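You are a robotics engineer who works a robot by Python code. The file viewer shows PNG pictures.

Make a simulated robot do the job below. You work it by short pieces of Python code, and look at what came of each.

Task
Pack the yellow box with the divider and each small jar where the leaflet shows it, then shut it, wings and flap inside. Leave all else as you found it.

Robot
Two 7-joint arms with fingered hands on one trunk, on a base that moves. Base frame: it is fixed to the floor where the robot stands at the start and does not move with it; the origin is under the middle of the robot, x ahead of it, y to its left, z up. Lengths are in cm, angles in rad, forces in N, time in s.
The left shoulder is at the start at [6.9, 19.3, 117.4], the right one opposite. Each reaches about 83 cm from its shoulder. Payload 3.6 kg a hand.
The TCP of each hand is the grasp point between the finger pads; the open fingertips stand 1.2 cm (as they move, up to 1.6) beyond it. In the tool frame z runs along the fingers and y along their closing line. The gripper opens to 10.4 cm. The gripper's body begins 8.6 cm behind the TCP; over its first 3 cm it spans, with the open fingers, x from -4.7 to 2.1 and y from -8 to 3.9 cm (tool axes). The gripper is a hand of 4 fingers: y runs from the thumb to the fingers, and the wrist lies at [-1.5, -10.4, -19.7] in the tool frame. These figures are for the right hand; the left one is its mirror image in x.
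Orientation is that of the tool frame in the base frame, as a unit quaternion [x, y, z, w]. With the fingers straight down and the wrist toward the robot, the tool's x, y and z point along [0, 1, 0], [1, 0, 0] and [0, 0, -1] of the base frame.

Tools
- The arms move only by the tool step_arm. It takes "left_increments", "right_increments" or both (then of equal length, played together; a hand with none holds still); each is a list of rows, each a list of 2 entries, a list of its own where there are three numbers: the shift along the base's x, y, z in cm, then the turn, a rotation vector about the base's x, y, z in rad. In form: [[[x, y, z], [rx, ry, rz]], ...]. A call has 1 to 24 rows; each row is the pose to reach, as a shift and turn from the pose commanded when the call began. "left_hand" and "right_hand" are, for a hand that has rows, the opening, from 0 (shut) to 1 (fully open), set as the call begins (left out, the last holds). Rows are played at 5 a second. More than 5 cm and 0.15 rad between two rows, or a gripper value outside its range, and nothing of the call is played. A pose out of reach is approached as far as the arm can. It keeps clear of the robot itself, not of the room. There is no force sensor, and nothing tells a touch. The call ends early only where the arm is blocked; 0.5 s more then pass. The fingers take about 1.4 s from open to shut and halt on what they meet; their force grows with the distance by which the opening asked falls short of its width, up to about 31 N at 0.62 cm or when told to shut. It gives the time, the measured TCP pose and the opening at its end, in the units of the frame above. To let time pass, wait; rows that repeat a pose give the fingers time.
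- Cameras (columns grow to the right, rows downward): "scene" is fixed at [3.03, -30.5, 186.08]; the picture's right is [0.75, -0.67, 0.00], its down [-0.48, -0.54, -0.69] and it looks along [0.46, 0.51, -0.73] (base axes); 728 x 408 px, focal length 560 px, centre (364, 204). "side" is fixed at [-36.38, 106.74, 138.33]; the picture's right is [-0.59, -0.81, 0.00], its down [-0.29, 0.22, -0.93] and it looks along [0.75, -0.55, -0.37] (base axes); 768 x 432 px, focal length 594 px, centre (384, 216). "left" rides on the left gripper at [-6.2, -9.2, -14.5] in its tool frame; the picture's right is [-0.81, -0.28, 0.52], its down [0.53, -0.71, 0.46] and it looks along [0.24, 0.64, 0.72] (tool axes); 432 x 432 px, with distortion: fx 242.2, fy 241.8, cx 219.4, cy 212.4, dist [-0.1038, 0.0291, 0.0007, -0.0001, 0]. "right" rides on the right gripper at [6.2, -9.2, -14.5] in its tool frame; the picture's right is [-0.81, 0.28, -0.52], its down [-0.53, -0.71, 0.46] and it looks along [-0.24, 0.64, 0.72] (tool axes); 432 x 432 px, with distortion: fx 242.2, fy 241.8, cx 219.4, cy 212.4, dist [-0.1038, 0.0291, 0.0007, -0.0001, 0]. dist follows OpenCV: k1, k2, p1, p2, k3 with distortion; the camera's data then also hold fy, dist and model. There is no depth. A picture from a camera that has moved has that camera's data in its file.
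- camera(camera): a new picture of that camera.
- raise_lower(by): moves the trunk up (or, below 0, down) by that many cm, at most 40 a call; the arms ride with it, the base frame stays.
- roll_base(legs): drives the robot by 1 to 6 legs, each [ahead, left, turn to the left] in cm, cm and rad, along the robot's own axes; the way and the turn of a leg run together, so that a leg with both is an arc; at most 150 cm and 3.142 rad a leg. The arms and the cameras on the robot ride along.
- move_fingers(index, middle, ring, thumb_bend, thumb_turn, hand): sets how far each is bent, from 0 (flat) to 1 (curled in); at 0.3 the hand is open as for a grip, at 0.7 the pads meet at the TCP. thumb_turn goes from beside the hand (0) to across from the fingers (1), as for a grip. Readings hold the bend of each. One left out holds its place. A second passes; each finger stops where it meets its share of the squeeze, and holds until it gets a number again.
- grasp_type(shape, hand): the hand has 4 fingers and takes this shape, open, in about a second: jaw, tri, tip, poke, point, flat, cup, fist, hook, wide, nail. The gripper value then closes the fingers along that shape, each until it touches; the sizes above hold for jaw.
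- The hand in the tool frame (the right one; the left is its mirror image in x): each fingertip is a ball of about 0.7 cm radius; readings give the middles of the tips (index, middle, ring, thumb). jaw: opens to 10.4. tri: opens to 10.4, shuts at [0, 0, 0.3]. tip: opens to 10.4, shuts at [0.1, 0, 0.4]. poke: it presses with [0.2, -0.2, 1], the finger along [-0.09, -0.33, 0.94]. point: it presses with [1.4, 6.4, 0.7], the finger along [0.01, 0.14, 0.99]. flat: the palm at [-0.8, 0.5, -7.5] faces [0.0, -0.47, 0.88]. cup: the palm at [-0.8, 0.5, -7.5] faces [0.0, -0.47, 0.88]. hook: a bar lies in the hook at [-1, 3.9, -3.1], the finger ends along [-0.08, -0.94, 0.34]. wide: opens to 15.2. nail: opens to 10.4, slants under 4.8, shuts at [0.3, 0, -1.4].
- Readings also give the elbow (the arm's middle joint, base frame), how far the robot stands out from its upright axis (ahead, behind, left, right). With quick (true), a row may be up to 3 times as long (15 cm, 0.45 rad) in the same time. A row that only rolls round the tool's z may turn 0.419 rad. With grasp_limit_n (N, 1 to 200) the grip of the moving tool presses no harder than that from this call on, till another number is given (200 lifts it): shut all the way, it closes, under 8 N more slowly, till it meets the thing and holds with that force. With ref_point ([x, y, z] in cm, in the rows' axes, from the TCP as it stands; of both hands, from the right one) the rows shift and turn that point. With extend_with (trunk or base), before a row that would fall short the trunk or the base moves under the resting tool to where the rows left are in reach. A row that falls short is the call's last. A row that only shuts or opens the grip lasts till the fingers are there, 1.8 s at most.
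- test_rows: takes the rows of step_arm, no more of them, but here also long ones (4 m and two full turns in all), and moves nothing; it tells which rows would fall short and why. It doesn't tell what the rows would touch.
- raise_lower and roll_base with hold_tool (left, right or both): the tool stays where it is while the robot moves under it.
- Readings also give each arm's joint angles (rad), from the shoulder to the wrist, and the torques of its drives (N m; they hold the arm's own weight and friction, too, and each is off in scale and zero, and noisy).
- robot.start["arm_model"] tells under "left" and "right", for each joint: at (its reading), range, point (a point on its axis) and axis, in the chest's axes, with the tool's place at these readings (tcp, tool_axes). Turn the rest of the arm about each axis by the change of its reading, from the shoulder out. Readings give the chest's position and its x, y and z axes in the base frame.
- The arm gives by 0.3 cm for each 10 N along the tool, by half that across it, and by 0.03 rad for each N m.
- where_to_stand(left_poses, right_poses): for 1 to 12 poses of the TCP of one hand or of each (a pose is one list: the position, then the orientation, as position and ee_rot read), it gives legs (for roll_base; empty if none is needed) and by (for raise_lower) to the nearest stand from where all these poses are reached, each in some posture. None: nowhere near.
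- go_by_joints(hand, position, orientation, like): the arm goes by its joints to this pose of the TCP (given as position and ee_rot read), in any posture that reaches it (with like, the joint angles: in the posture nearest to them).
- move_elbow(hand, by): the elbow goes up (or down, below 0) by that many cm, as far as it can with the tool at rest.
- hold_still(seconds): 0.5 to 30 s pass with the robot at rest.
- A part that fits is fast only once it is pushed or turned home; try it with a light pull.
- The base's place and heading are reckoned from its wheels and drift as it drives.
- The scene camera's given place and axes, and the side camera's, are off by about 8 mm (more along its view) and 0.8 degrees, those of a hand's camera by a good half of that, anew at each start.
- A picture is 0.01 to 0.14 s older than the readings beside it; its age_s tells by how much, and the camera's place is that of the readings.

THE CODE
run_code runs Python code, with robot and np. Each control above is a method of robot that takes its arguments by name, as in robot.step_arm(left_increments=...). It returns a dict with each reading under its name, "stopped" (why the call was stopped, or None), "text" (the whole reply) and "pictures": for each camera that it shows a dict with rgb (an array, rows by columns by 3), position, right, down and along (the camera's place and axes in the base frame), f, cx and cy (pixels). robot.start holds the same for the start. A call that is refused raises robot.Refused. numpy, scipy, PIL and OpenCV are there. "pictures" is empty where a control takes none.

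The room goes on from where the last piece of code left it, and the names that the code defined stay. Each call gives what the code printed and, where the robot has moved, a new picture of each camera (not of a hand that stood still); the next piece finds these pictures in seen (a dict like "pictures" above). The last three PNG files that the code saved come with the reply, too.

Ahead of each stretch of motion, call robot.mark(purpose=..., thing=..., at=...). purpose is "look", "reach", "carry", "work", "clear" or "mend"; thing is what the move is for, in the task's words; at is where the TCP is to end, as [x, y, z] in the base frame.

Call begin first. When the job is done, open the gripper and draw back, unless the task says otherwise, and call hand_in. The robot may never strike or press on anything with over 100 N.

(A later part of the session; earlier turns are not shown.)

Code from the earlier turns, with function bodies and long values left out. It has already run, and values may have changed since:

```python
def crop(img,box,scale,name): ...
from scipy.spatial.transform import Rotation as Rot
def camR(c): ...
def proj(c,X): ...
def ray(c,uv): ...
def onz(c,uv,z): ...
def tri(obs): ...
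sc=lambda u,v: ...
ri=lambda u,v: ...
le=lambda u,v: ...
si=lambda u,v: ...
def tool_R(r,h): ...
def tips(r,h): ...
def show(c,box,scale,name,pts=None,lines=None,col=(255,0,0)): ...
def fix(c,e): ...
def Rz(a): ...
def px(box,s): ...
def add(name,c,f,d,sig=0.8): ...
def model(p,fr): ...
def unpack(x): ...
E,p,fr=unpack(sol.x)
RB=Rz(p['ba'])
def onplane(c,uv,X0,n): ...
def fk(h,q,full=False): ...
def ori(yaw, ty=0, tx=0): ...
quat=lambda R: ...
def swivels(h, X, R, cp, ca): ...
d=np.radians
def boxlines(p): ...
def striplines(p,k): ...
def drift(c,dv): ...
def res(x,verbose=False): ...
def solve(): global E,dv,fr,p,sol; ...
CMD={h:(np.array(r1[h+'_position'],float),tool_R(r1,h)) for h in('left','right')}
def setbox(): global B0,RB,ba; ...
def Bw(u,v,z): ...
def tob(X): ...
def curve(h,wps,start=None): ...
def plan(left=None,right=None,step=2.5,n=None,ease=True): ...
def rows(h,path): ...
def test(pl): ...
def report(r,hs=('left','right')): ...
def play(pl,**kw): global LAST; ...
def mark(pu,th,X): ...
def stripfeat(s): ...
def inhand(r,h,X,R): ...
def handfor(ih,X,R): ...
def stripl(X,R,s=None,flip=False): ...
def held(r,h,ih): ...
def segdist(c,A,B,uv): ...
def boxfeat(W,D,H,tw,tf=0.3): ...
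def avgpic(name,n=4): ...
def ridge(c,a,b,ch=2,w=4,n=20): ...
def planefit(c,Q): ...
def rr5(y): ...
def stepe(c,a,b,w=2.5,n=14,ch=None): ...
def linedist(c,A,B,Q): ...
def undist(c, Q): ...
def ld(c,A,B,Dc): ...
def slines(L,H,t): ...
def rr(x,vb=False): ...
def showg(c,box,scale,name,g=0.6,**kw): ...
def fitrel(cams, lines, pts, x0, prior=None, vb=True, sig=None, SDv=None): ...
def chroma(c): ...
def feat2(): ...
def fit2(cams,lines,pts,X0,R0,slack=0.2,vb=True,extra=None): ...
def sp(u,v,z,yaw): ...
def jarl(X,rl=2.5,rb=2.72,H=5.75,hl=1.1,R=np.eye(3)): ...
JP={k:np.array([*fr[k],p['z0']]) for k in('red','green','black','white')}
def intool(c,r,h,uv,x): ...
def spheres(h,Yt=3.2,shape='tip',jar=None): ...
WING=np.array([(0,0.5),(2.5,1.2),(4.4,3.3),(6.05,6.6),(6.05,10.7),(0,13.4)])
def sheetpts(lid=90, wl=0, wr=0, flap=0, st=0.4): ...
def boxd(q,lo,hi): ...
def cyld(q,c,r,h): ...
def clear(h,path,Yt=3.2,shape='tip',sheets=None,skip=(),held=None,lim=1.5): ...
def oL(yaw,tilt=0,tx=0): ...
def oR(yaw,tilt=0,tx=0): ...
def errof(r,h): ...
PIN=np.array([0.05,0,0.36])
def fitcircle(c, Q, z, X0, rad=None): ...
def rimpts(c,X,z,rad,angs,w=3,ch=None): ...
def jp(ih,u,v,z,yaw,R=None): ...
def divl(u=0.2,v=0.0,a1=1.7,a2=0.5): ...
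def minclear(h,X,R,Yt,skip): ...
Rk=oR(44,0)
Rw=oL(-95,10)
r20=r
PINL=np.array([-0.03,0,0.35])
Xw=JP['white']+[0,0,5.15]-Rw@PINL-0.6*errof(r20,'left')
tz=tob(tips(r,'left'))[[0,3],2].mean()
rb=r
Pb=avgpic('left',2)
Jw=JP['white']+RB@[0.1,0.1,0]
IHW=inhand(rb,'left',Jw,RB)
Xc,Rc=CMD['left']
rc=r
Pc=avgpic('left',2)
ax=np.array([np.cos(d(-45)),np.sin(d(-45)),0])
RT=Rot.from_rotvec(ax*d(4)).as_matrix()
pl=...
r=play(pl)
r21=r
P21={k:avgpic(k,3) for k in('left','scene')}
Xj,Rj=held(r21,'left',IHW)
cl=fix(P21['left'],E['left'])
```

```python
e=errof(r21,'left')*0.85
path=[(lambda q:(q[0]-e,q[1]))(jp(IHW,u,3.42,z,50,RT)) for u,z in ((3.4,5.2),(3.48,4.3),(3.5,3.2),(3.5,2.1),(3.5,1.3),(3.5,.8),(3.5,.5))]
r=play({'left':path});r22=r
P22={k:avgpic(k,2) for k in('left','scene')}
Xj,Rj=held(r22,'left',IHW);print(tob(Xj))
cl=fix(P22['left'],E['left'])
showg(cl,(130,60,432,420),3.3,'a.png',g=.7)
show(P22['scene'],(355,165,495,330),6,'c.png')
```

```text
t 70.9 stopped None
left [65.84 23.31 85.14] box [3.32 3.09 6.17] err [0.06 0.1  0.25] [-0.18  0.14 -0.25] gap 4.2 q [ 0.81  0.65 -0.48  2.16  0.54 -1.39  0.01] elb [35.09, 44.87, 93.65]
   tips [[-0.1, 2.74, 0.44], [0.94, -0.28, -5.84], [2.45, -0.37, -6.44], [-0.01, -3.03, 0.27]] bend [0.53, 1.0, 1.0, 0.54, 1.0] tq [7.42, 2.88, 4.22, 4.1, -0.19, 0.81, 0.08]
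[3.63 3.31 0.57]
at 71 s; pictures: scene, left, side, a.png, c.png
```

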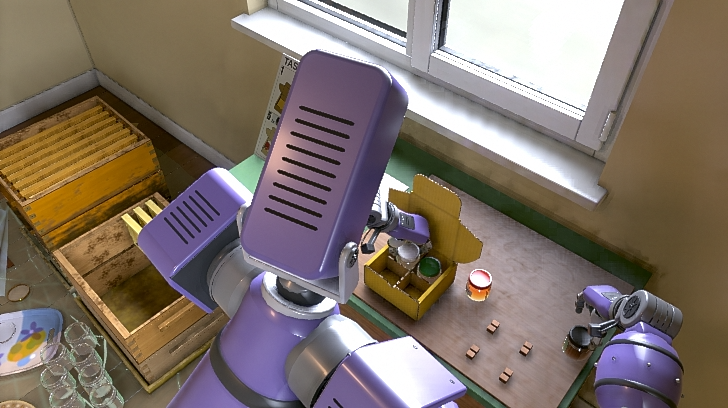

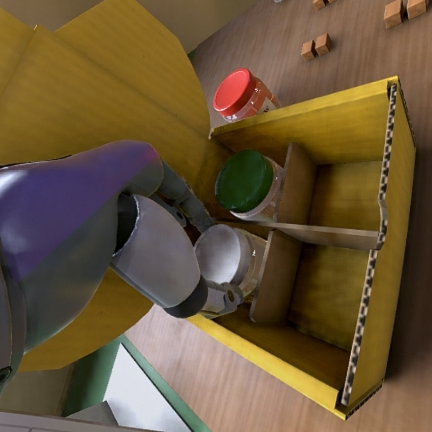

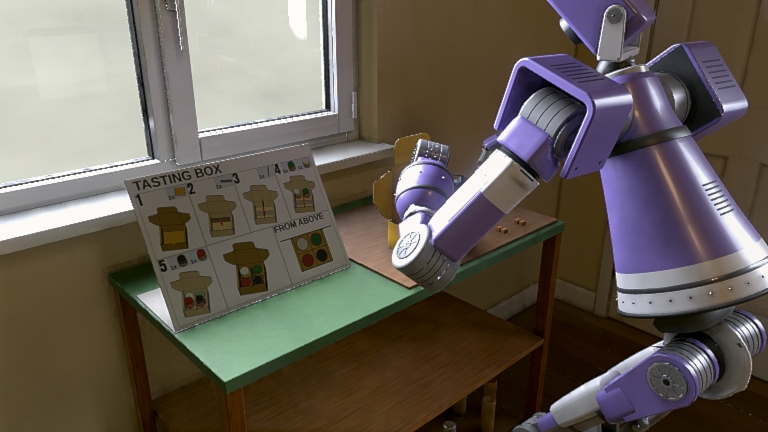

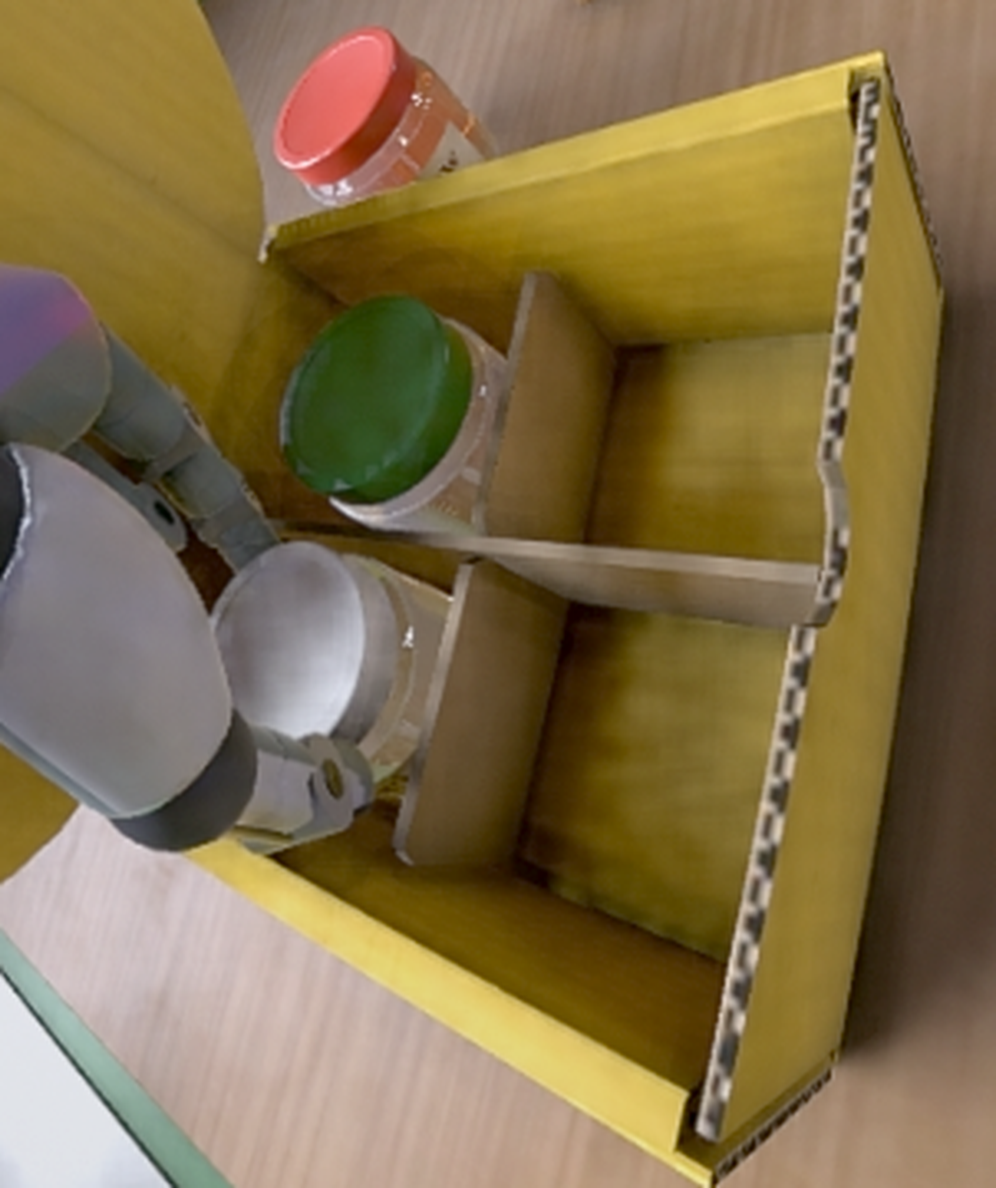

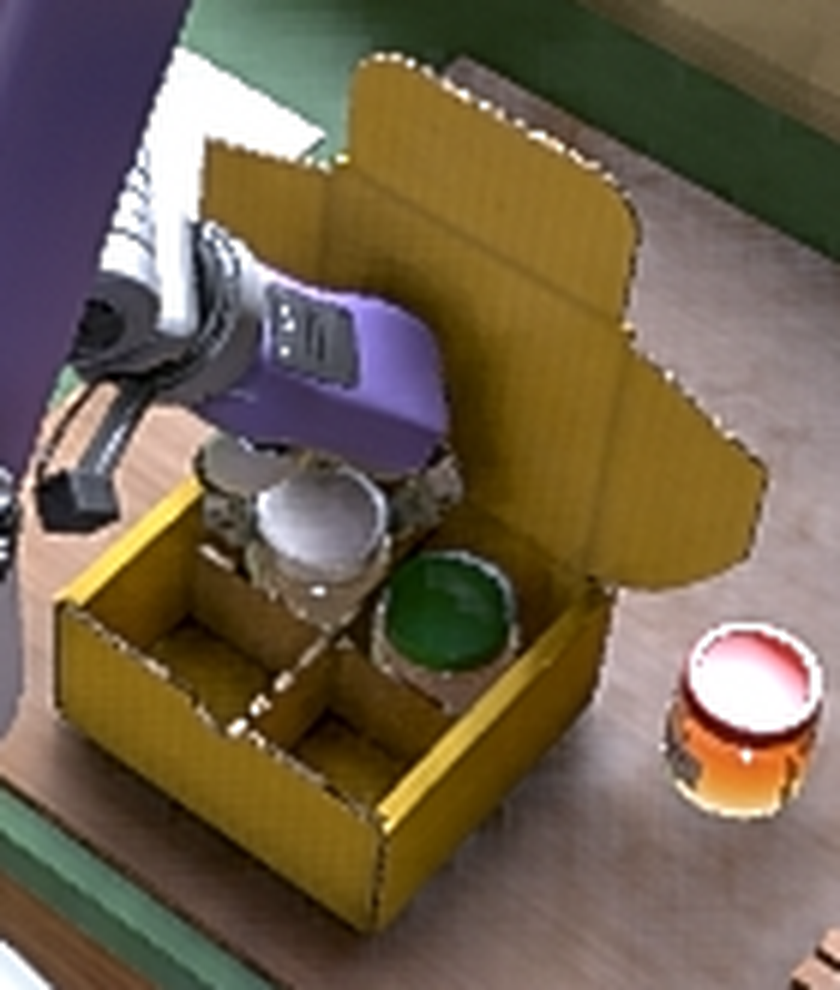

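```python
mark('clear','white jar',Bw(1,19,13.5))
r=play({'left':[CMD['left']]},left_hand=0.52)
JP['white']=Bw(3.55,3.35,.3)
Xc,Rc=CMD['left']
Xk=JP['black']+[0,0,5.2]-Rk@PIN-0.6*errof(r20,'right')
pl=plan(left=[(Xc+RB@[-.05,0,1.6],Rc),(Xc+RB@[-.8,.6,4.6],Rc),(Bw(0.5,9,12.5),oL(-50,8)),(Bw(1,19,13.5),oL(-66,0))],step=2.2)
n=len(pl['left']);pr=plan(right=[(Xk,Rk)],n=5)['right'];pl['right']=[CMD['right']]*(n-5)+pr
clear('left',pl['left'][2:],3.5,lim=2)
mark('reach','black jar',Xk)
r=play(pl);r23=r;print(tob(tips(r,'right')))
P23={k:avgpic(k,2) for k in('left','right')}
show(fix(P23['right'],E['right']),(120,170,300,360),5,'a.png',pts=tips(r23,'right'),lines=jarl(JP['black'],2.5,2.7,5.85,1.0))
showg(fix(P23['left'],E['left']),(170,20,400,230),5,'b.png',g=.7,lines=divl(0.1)+jarl(JP['white'],H=5.85)[:1])
```

```text
t 72.4 stopped None
left [65.82 23.31 85.16] box [3.3  3.09 6.19] err [0.04 0.1  0.27] [-0.19 -0.12 -0.17] gap 5.53 q [ 0.8   0.65 -0.48  2.16  0.54 -1.39  0.01] elb [35.1, 44.91, 93.86]
   tips [[0.0, 3.4, 0.42], [0.9, -0.4, -4.8], [2.57, -0.71, -5.65], [-0.01, -3.49, 0.3]] bend [0.48, 0.93, 0.96, 0.48, 1.0] tq [7.04, 3.24, 3.77, 3.55, -0.14, 0.78, 0.05]
left {'lid': (0.49, 'rMCP', 0), 'wingL': (1.46, 'rMCP', 1), 'flap': (0.82, 'rMCP', 0)}
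t 75.1 stopped None
left [61.83 39.03 92.63] box [ 1.11 19.16 13.66] err [0.09 0.18 0.16] [-0.14  0.08  0.02] gap 5.53 q [ 0.71  1.    0.04  1.89  1.53 -1.5  -0.69] elb [31.44, 53.28, 101.94]
   tips [[0.0, 3.4, 0.42], [0.89, -0.41, -4.64], [2.48, -0.76, -5.5], [-0.01, -3.49, 0.3]] bend [0.48, 0.93, 0.95, 0.48, 1.0] tq [6.85, 7.79, 4.77, 2.46, 0.33, 0.44, 0.12]
right [ 76.5  -15.61  84.57] box [  9.52 -36.78   5.6 ] err [0.03 0.14 0.07] [-0.04 -0.11  0.12] gap 6.91 q [ 1.31  0.81 -0.8   1.38  1.4  -1.09 -0.6 ] elb [43.05, -32.01, 103.55]
   tips [[-0.03, 4.13, 0.34], [-0.94, -0.36, -4.87], [-2.48, -0.75, -5.52], [0.06, -4.24, 0.33]] bend [0.43, 0.93, 0.95, 0.44, 0.99] tq [14.22, 6.03, 6.42, 2.85, 0.22, 0.52, 0.14]
[[ 12.51 -33.93   5.26]
 [  9.91 -37.7   10.47]
 [ 10.7  -39.08  11.12]
 [  6.44 -39.69   5.26]]
at 75 s; pictures: scene, right, left, side, a.png, b.png
```

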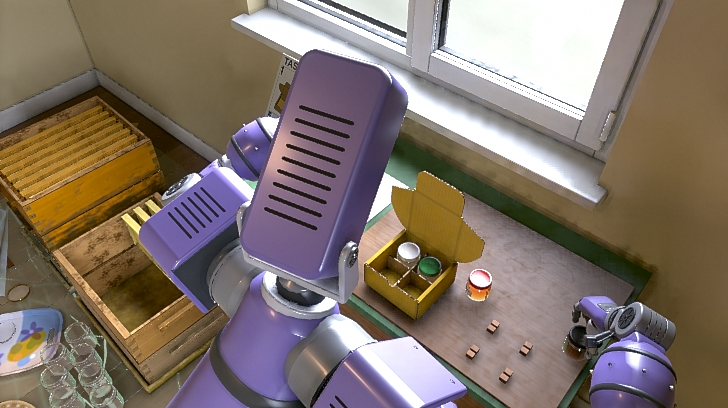

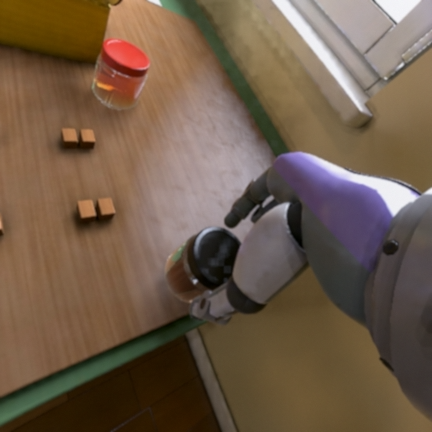

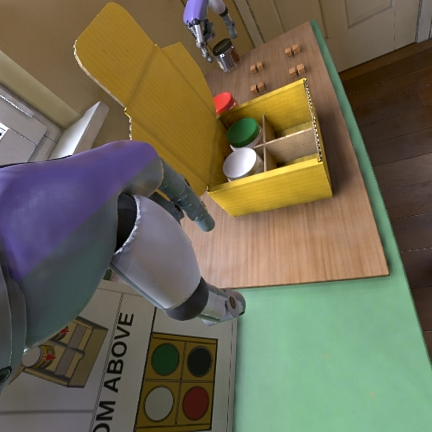

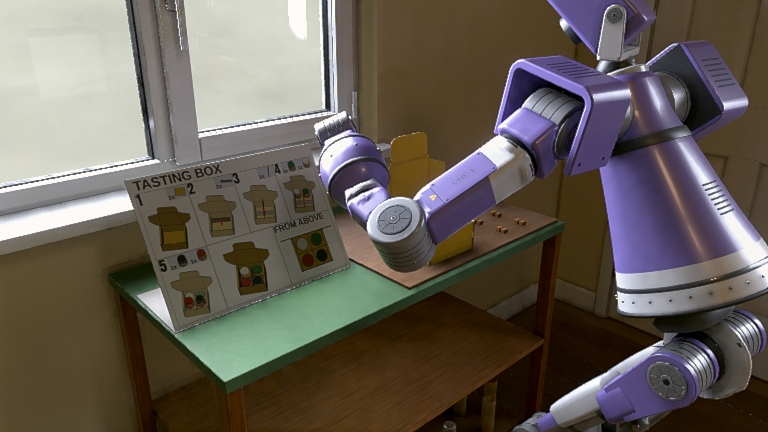

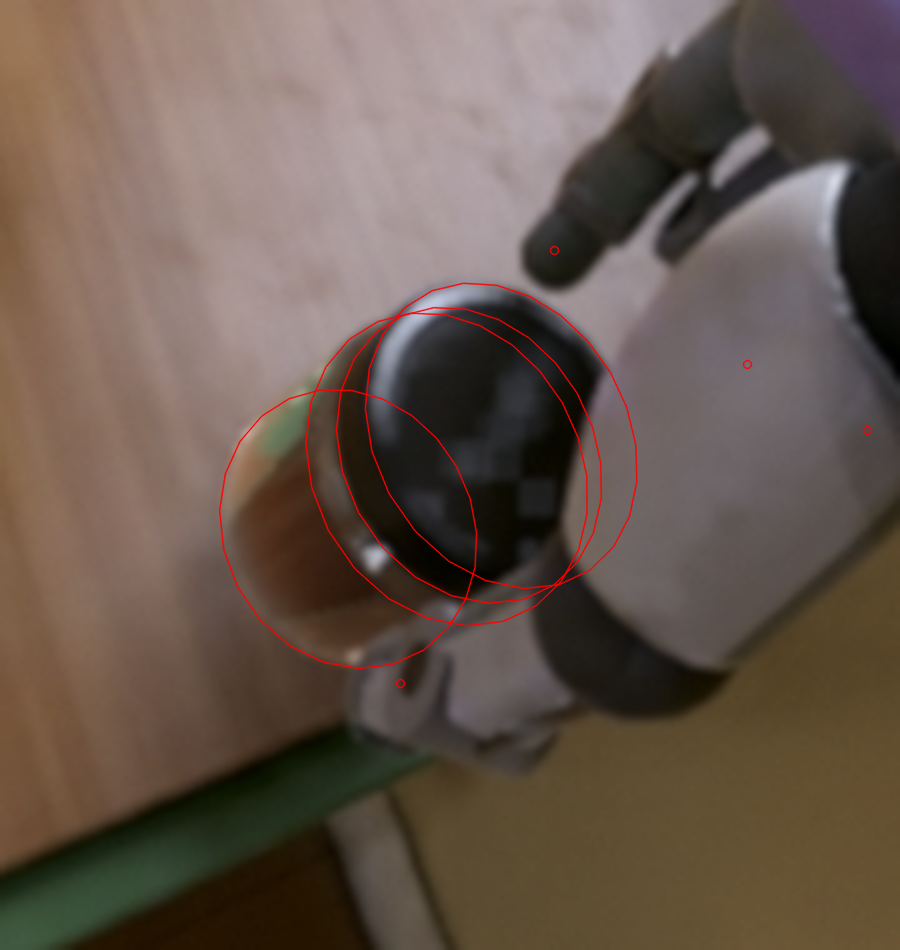

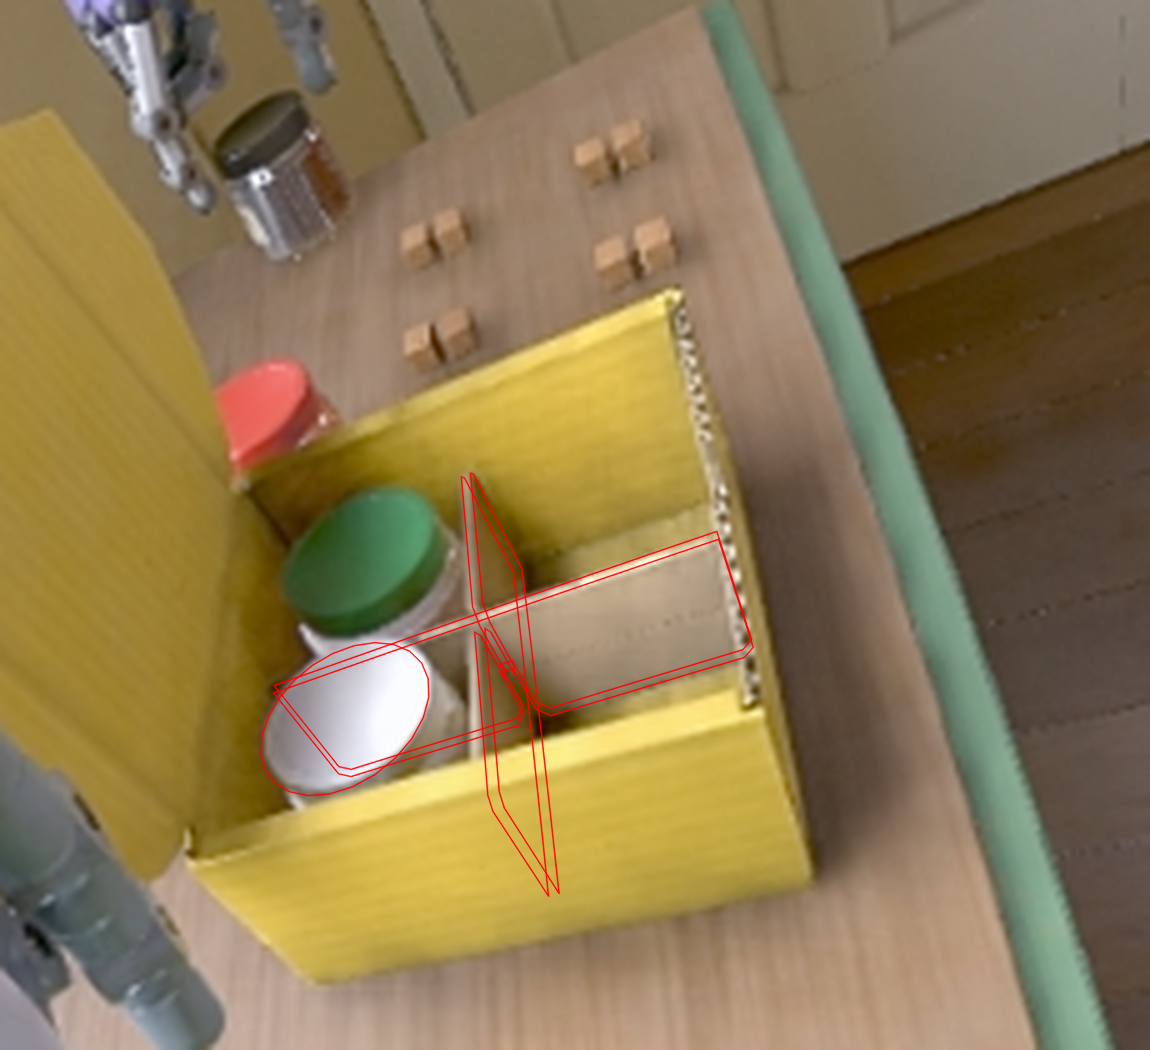

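```python
r=play({'right':[CMD['right']]},right_hand=0.0,grasp_limit_n=14);rb=r;print(tob(tips(r,'right')))
Pb=avgpic('right',2)
tm=tips(rb,'right')[[0,3]].mean(0);Jk=(JP['black']+np.array([tm[0],tm[1],p['z0']]))/2
IHK=inhand(rb,'right',Jk,RB)
mark('carry','black jar',Bw(-2.85,-3.1,5.9))
Xc,Rc=CMD['right']
r=play({'right':[(Xc+[0,0,.5],Rc),(Xc+RB@[-.1,.1,1.3],Rc),(Xc+RB@[-.3,.3,2.0],Rc)]});rc=r
Pc=avgpic('right',2);Xj,Rj=held(rc,'right',IHK)
show(fix(Pb,E['right']),(120,170,300,360),5,'a.png',lines=jarl(Jk,2.5,2.7,5.85,1.0))
show(fix(Pc,E['right']),(120,170,300,360),5,'b.png',lines=jarl(Xj,2.5,2.7,5.85,1.0,Rj))
pl=plan(right=[jp(IHK,7,-33,6,0),jp(IHK,0,-20,9,0),jp(IHK,-2.8,-8,8.8,0),jp(IHK,-3.05,-3.7,7.9,0),jp(IHK,-3.1,-3.3,5.7,0)],step=2.7)
print(len(pl['right']));clear('right',pl['right'],3.0,skip=('black',),held=IHK,lim=2.5)
print(robot.test_rows(right_increments=rows('right',pl['right']))['text'])
```

```text
t 77.0 stopped None
right [ 76.51 -15.59  84.54] box [  9.54 -36.76   5.57] err [0.04 0.16 0.04] [-0.15 -0.07  0.12] gap 4.32 q [ 1.31  0.81 -0.8   1.38  1.4  -1.09 -0.59] elb [43.03, -32.37, 103.31]
   tips [[-0.14, 2.8, 0.4], [-0.84, -0.33, -5.17], [-2.48, -0.72, -5.96], [-0.01, -3.09, 0.36]] bend [0.53, 0.96, 0.98, 0.53, 1.0] tq [14.88, 5.91, 6.93, 2.56, 0.26, 0.47, 0.04]
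[[ 11.64 -34.91   5.16]
 [  9.88 -37.58  10.74]
 [ 10.74 -39.03  11.53]
 [  7.32 -38.92   5.21]]
t 78.0 stopped None
right [ 76.08 -15.32  86.44] box [  9.14 -36.45   7.47] err [-0.06  0.16 -0.06] [-0.04 -0.11  0.12] gap 4.22 q [ 1.33  0.83 -0.79  1.44  1.4  -1.13 -0.55] elb [42.96, -32.87, 103.95]
   tips [[0.04, 2.77, 0.44], [-0.79, -0.21, -5.8], [-2.46, -0.58, -6.54], [-0.01, -3.09, 0.36]] bend [0.53, 1.0, 1.0, 0.54, 1.0] tq [15.92, 6.3, 7.83, 2.62, 0.41, 0.66, 0.06]
15
right {'wallR': (0.83, 'jar', 14), 'div': (1.15, 'jar', 14), 'wallF': (0.85, 'jar', 14), 'green': (1.11, 'jar', 14)}
every row is in reach
right fingertips at the last pose, as now bent (base frame): [[61.9, 18.6, 89.9], [60.7, 15.8, 96.1], [61.8, 14.5, 96.8], [58.2, 14.1, 90.0]]
at 78 s; pictures: scene, right, side, a.png, b.png
```

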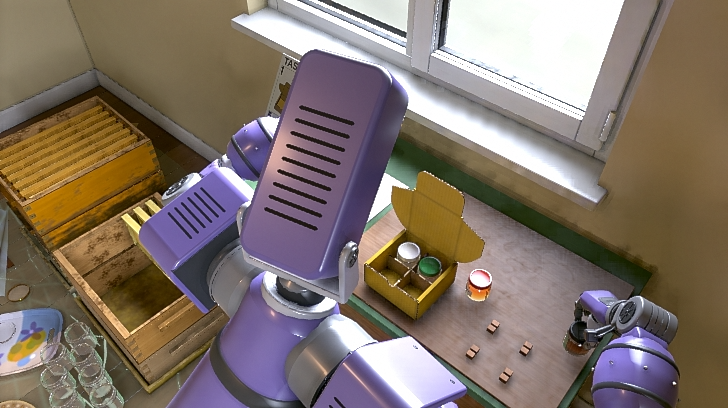

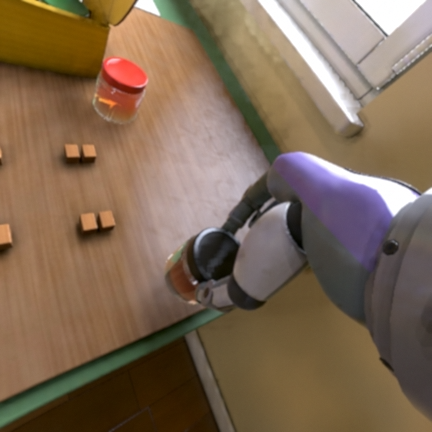

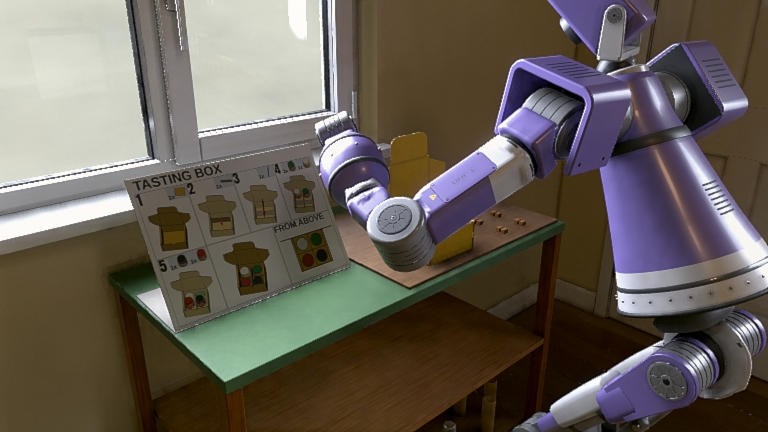

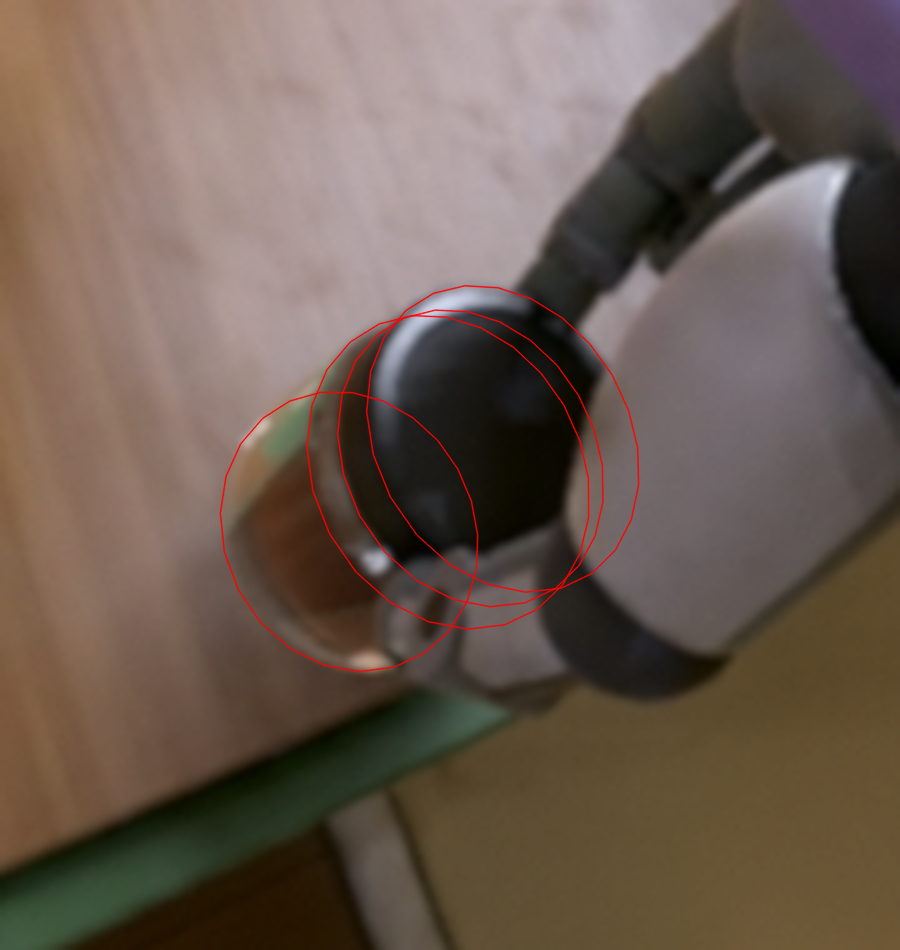

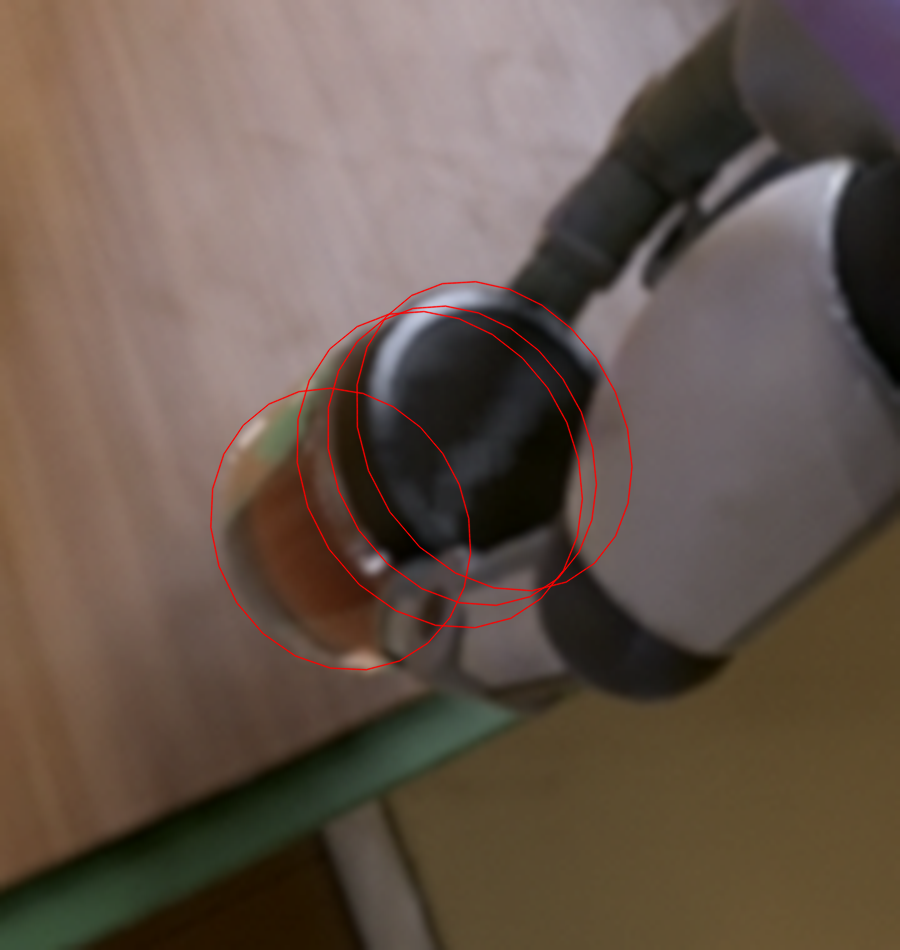

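```python
r=play(pl);r24=r
P24={k:avgpic(k,3) for k in('left','right')}
Xj,Rj=held(r24,'right',IHK);print(tob(Xj))
showg(fix(P24['right'],E['right']),(60,60,330,380),3.7,'a.png',lines=jarl(Xj,2.5,2.7,5.85,1.0,Rj)+boxlines(p)[:1]+divl(0.12,0,-1))
showg(fix(P24['left'],E['left']),(190,30,350,220),6,'b.png',g=.7,lines=jarl(Xj,2.5,2.7,5.85,1.0,Rj)+boxlines(p)[:1])
```

```text
t 81.5 stopped None
right [60.28 16.56 90.24] box [-2.97 -2.99 11.27] err [ 0.06  0.21 -0.  ] [-0.  0.  0.] gap 4.2 q [ 1.38  0.33 -1.12  2.05  0.71 -1.44  0.52] elb [49.24, -19.01, 99.7]
   tips [[0.04, 2.77, 0.44], [-0.79, -0.21, -5.8], [-2.49, -0.54, -6.64], [-0.01, -3.09, 0.36]] bend [0.53, 1.0, 1.0, 0.54, 1.0] tq [13.47, -0.83, 6.39, 3.66, -0.5, 0.87, 0.03]
[-3.01 -3.1   5.7 ]
at 81 s; pictures: scene, right, side, a.png, b.png
```

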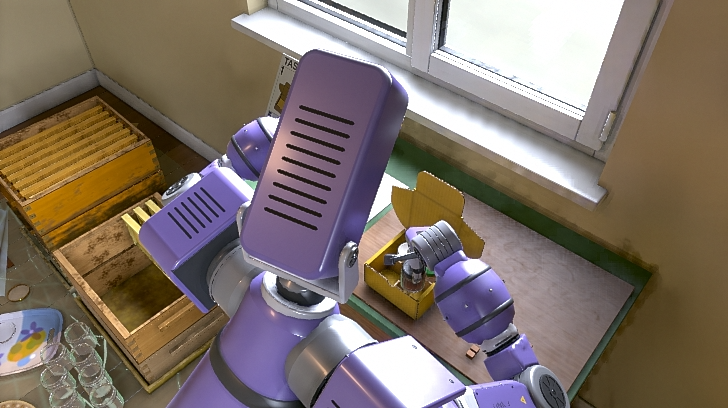

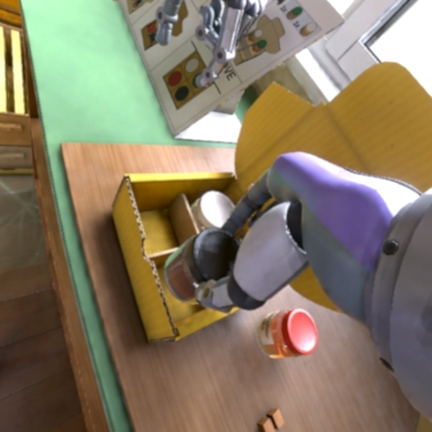

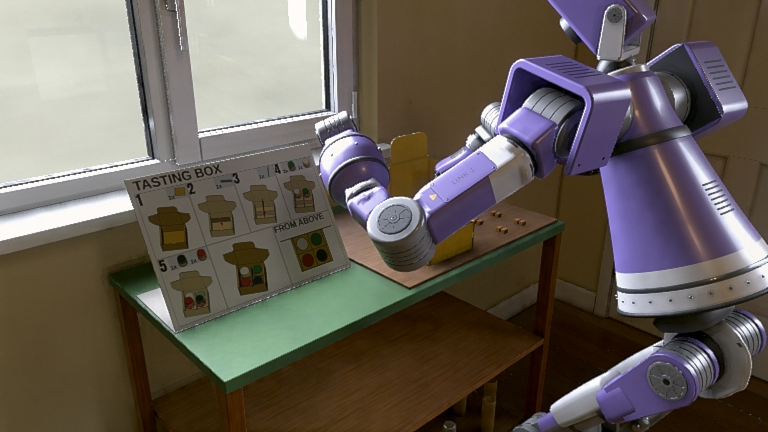

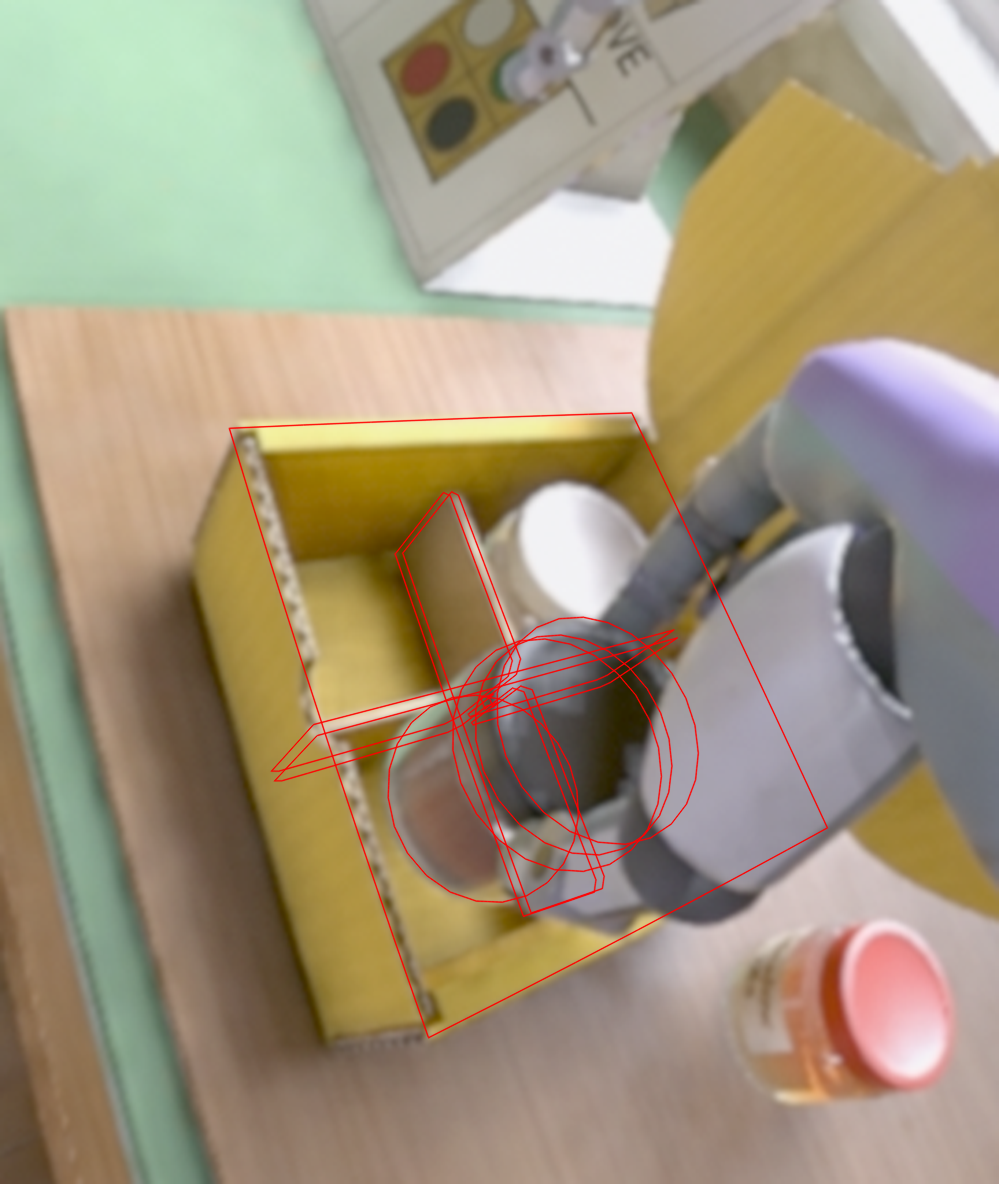

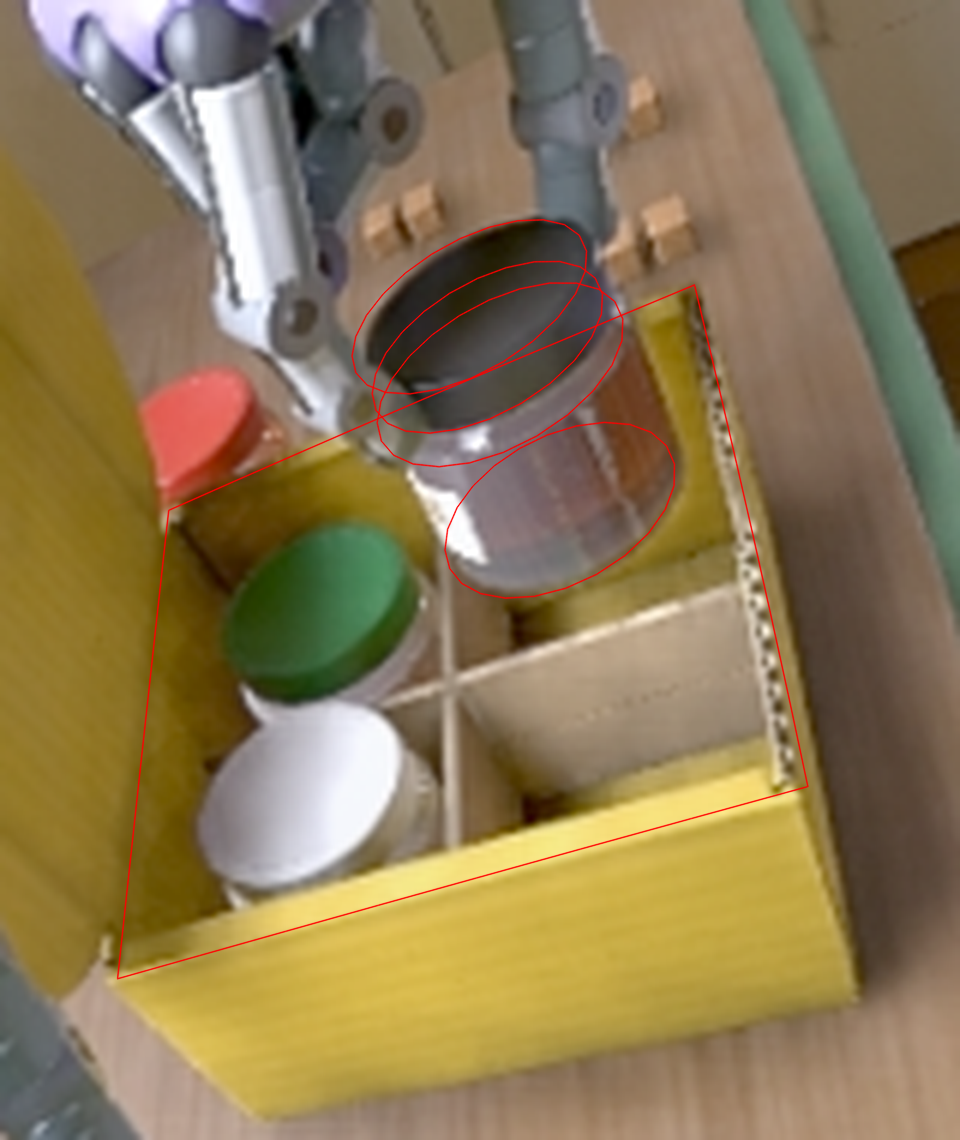

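```python
e=errof(r24,'right')*0.9
path=[(lambda q:(q[0]-e,q[1]))(jp(IHK,u,v,z,0)) for u,v,z in ((-3.05,-3.25,5.1),(-3.05,-3.25,4.2),(-2.95,-3.2,3.1),(-2.85,-3.15,2.0),(-2.8,-3.15,1.2),(-2.8,-3.15,.7),(-2.8,-3.15,.4))]
r=play({'right':path});r25=r
P25={k:avgpic(k,2) for k in('left','right')}
Xj,Rj=held(r25,'right',IHK);print(tob(Xj))
showg(fix(P25['right'],E['right']),(60,60,330,380),3.7,'a.png')
showg(fix(P25['left'],E['left']),(190,30,350,220),6,'b.png',g=.7,lines=boxlines(p)[:1])
```

```text
t 83.1 stopped None
right [60.4  16.49 84.89] box [-2.86 -3.07  5.92] err [-0.04  0.15 -0.05] [ 0.11 -0.04  0.  ] gap 4.2 q [ 1.3   0.35 -1.19  1.98  0.63 -1.31  0.49] elb [47.26, -19.44, 97.39]
   tips [[0.04, 2.77, 0.44], [-0.79, -0.21, -5.8], [-2.49, -0.54, -6.64], [-0.01, -3.09, 0.36]] bend [0.53, 1.0, 1.0, 0.54, 1.0] tq [12.91, -0.71, 6.45, 3.81, -0.45, 0.86, 0.06]
[-2.9  -3.17  0.35]
at 83 s; pictures: scene, right, side, a.png, b.png
```

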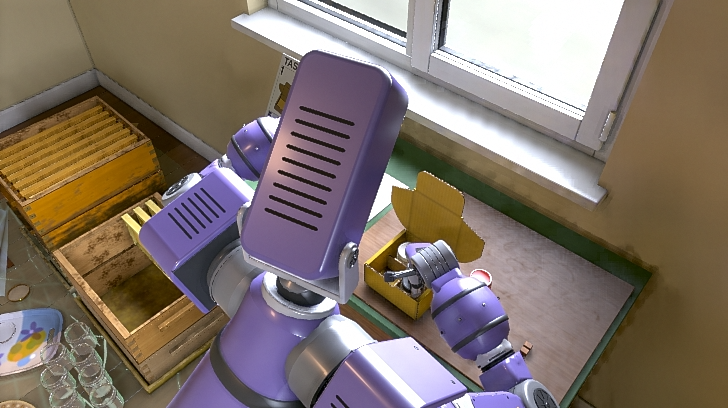

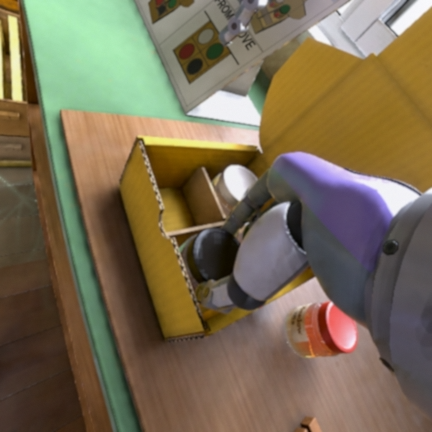

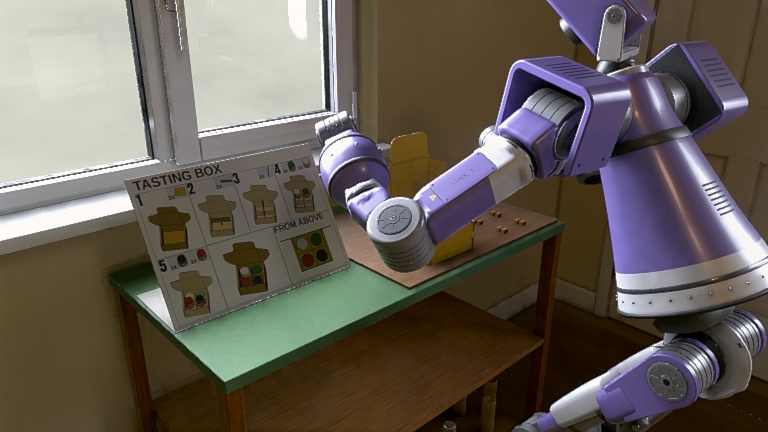

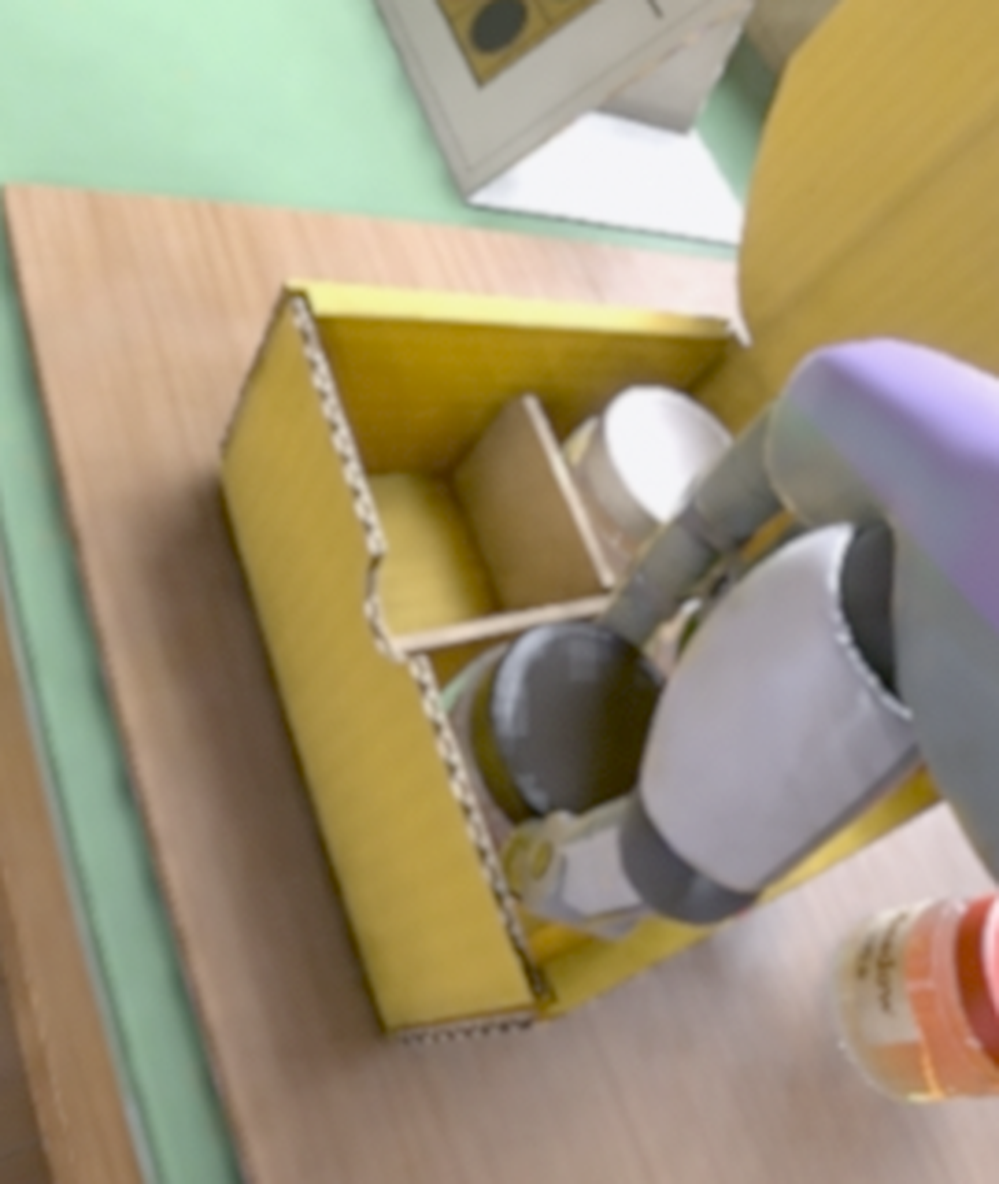

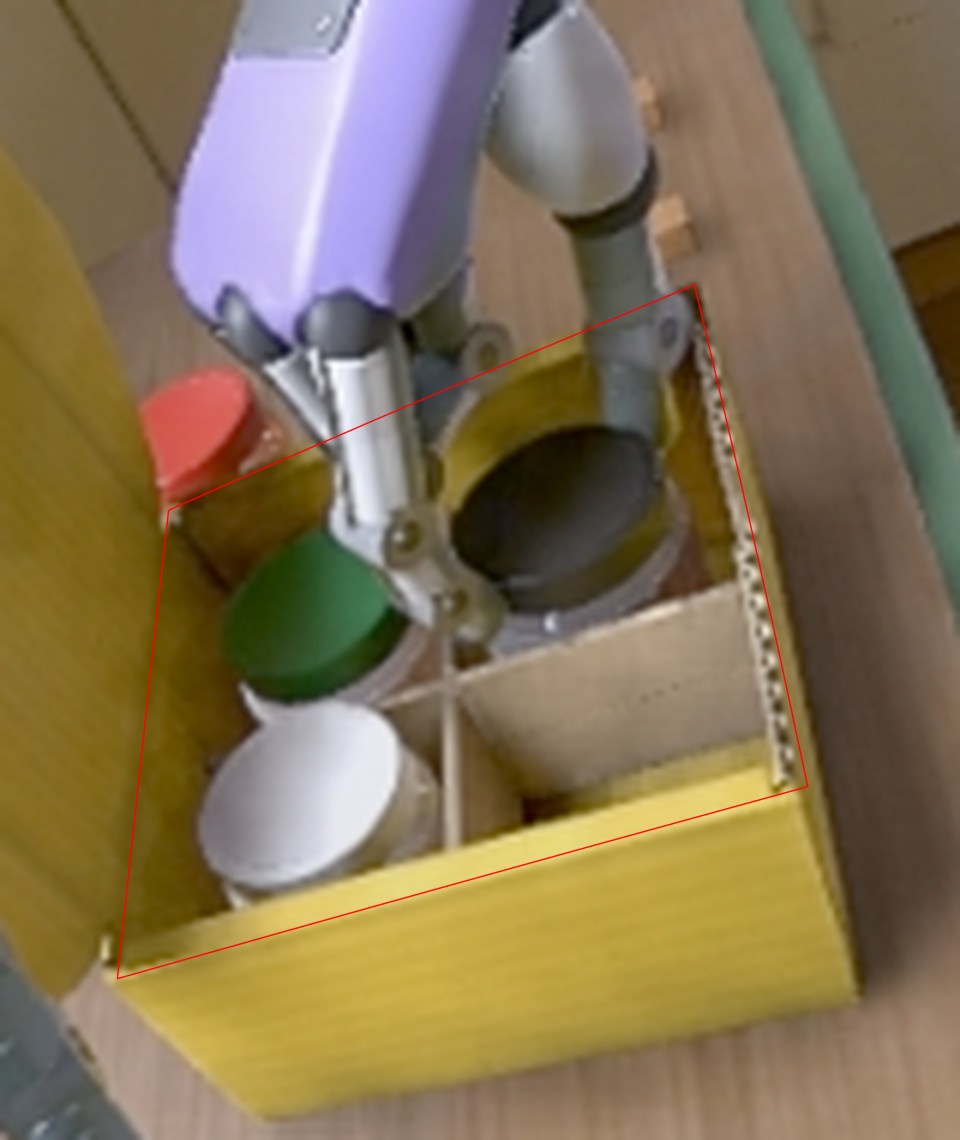

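```python
mark('clear','black jar',Bw(-2.9,-4,10.5))
r=play({'right':[CMD['right']]},right_hand=0.51)
JP['black']=Bw(-2.9,-3.17,.3)
def sheetl(lid=90,wl=0,wr=0,flap=0):
    a=d(lid);e1=np.array([-np.cos(a),0,np.sin(a)]);n=np.array([-np.sin(a),0,-np.cos(a)]);ev=np.array([0,1.,0]);O=np.array([6.85,0,7.15]);L=[]
    L.append([O+6.4*ev,O+6.4*ev+13.4*e1,O-6.4*ev+13.4*e1,O-6.4*ev,O+6.4*ev])
    ef=e1*np.cos(d(flap))+n*np.sin(d(flap));T=O+13.4*e1
    L.append([T+6*ev,T+6*ev+4.5*ef,T+5.4*ev+5.9*ef,T+4*ev+6.5*ef,T-4*ev+6.5*ef,T-5.4*ev+5.9*ef,T-6*ev+4.5*ef,T-6*ev])
    for sg,an in((1,wl),(-1,wr)):
        ew=sg*ev*np.cos(d(an))+n*np.sin(d(an));L.append([O+sg*6.4*ev+s*e1+w*ew for w,s in WING])
    return [[Bw(*q) for q in l] for l in L]
CS=lambda c:drift(fix(c,E['scene']),dv)
CD=lambda c:drift(fix(c,E['side']),dv)
show(CS(avgpic('scene',2)),(375,160,495,290),7,'a.png',lines=sheetl(95))
show(fix(avgpic('left',2),E['left']),(60,0,260,220),5,'b.png',lines=sheetl(95))
rq=tob(JP['red']);Rr=oR(0,-17);SH=sheetpts(95)
Xr=JP['red']+[0,0,5.2]-Rr@PIN
for yaw in(-15,0,15,30):
    for tl in(-15,-20):
        R=oR(yaw,tl);print(yaw,tl,end=' ');clear('right',[(JP['red']+[0,0,5.2]-R@PIN,R)],4.1,sheets=SH,skip=('red',),lim=2)
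```

```text
t 84.6 stopped None
right [60.4  16.49 84.89] box [-2.86 -3.07  5.92] err [-0.04  0.15 -0.05] [ 0.11 -0.04  0.  ] gap 5.39 q [ 1.3   0.35 -1.19  1.98  0.63 -1.31  0.49] elb [47.26, -19.44, 97.39]
   tips [[-0.02, 3.36, 0.41], [-0.79, -0.34, -4.86], [-2.48, -0.66, -5.55], [0.0, -3.46, 0.34]] bend [0.49, 0.94, 0.96, 0.49, 1.0] tq [12.5, -1.14, 6.16, 3.67, -0.31, 0.6, 0.04]
-15 -15 right {'wingR': (1.34, 'palm', 0)}
-15 -20 right {}
0 -15 right {'wingR': (1.44, 'palm', 0)}
0 -20 right {}
15 -15 right {'wingR': (1.5, 'palm', 0)}
15 -20 right {}
30 -15 right {'wingR': (1.51, 'palm', 0)}
30 -20 right {}
at 85 s; pictures: scene, right, side, a.png, b.png
```

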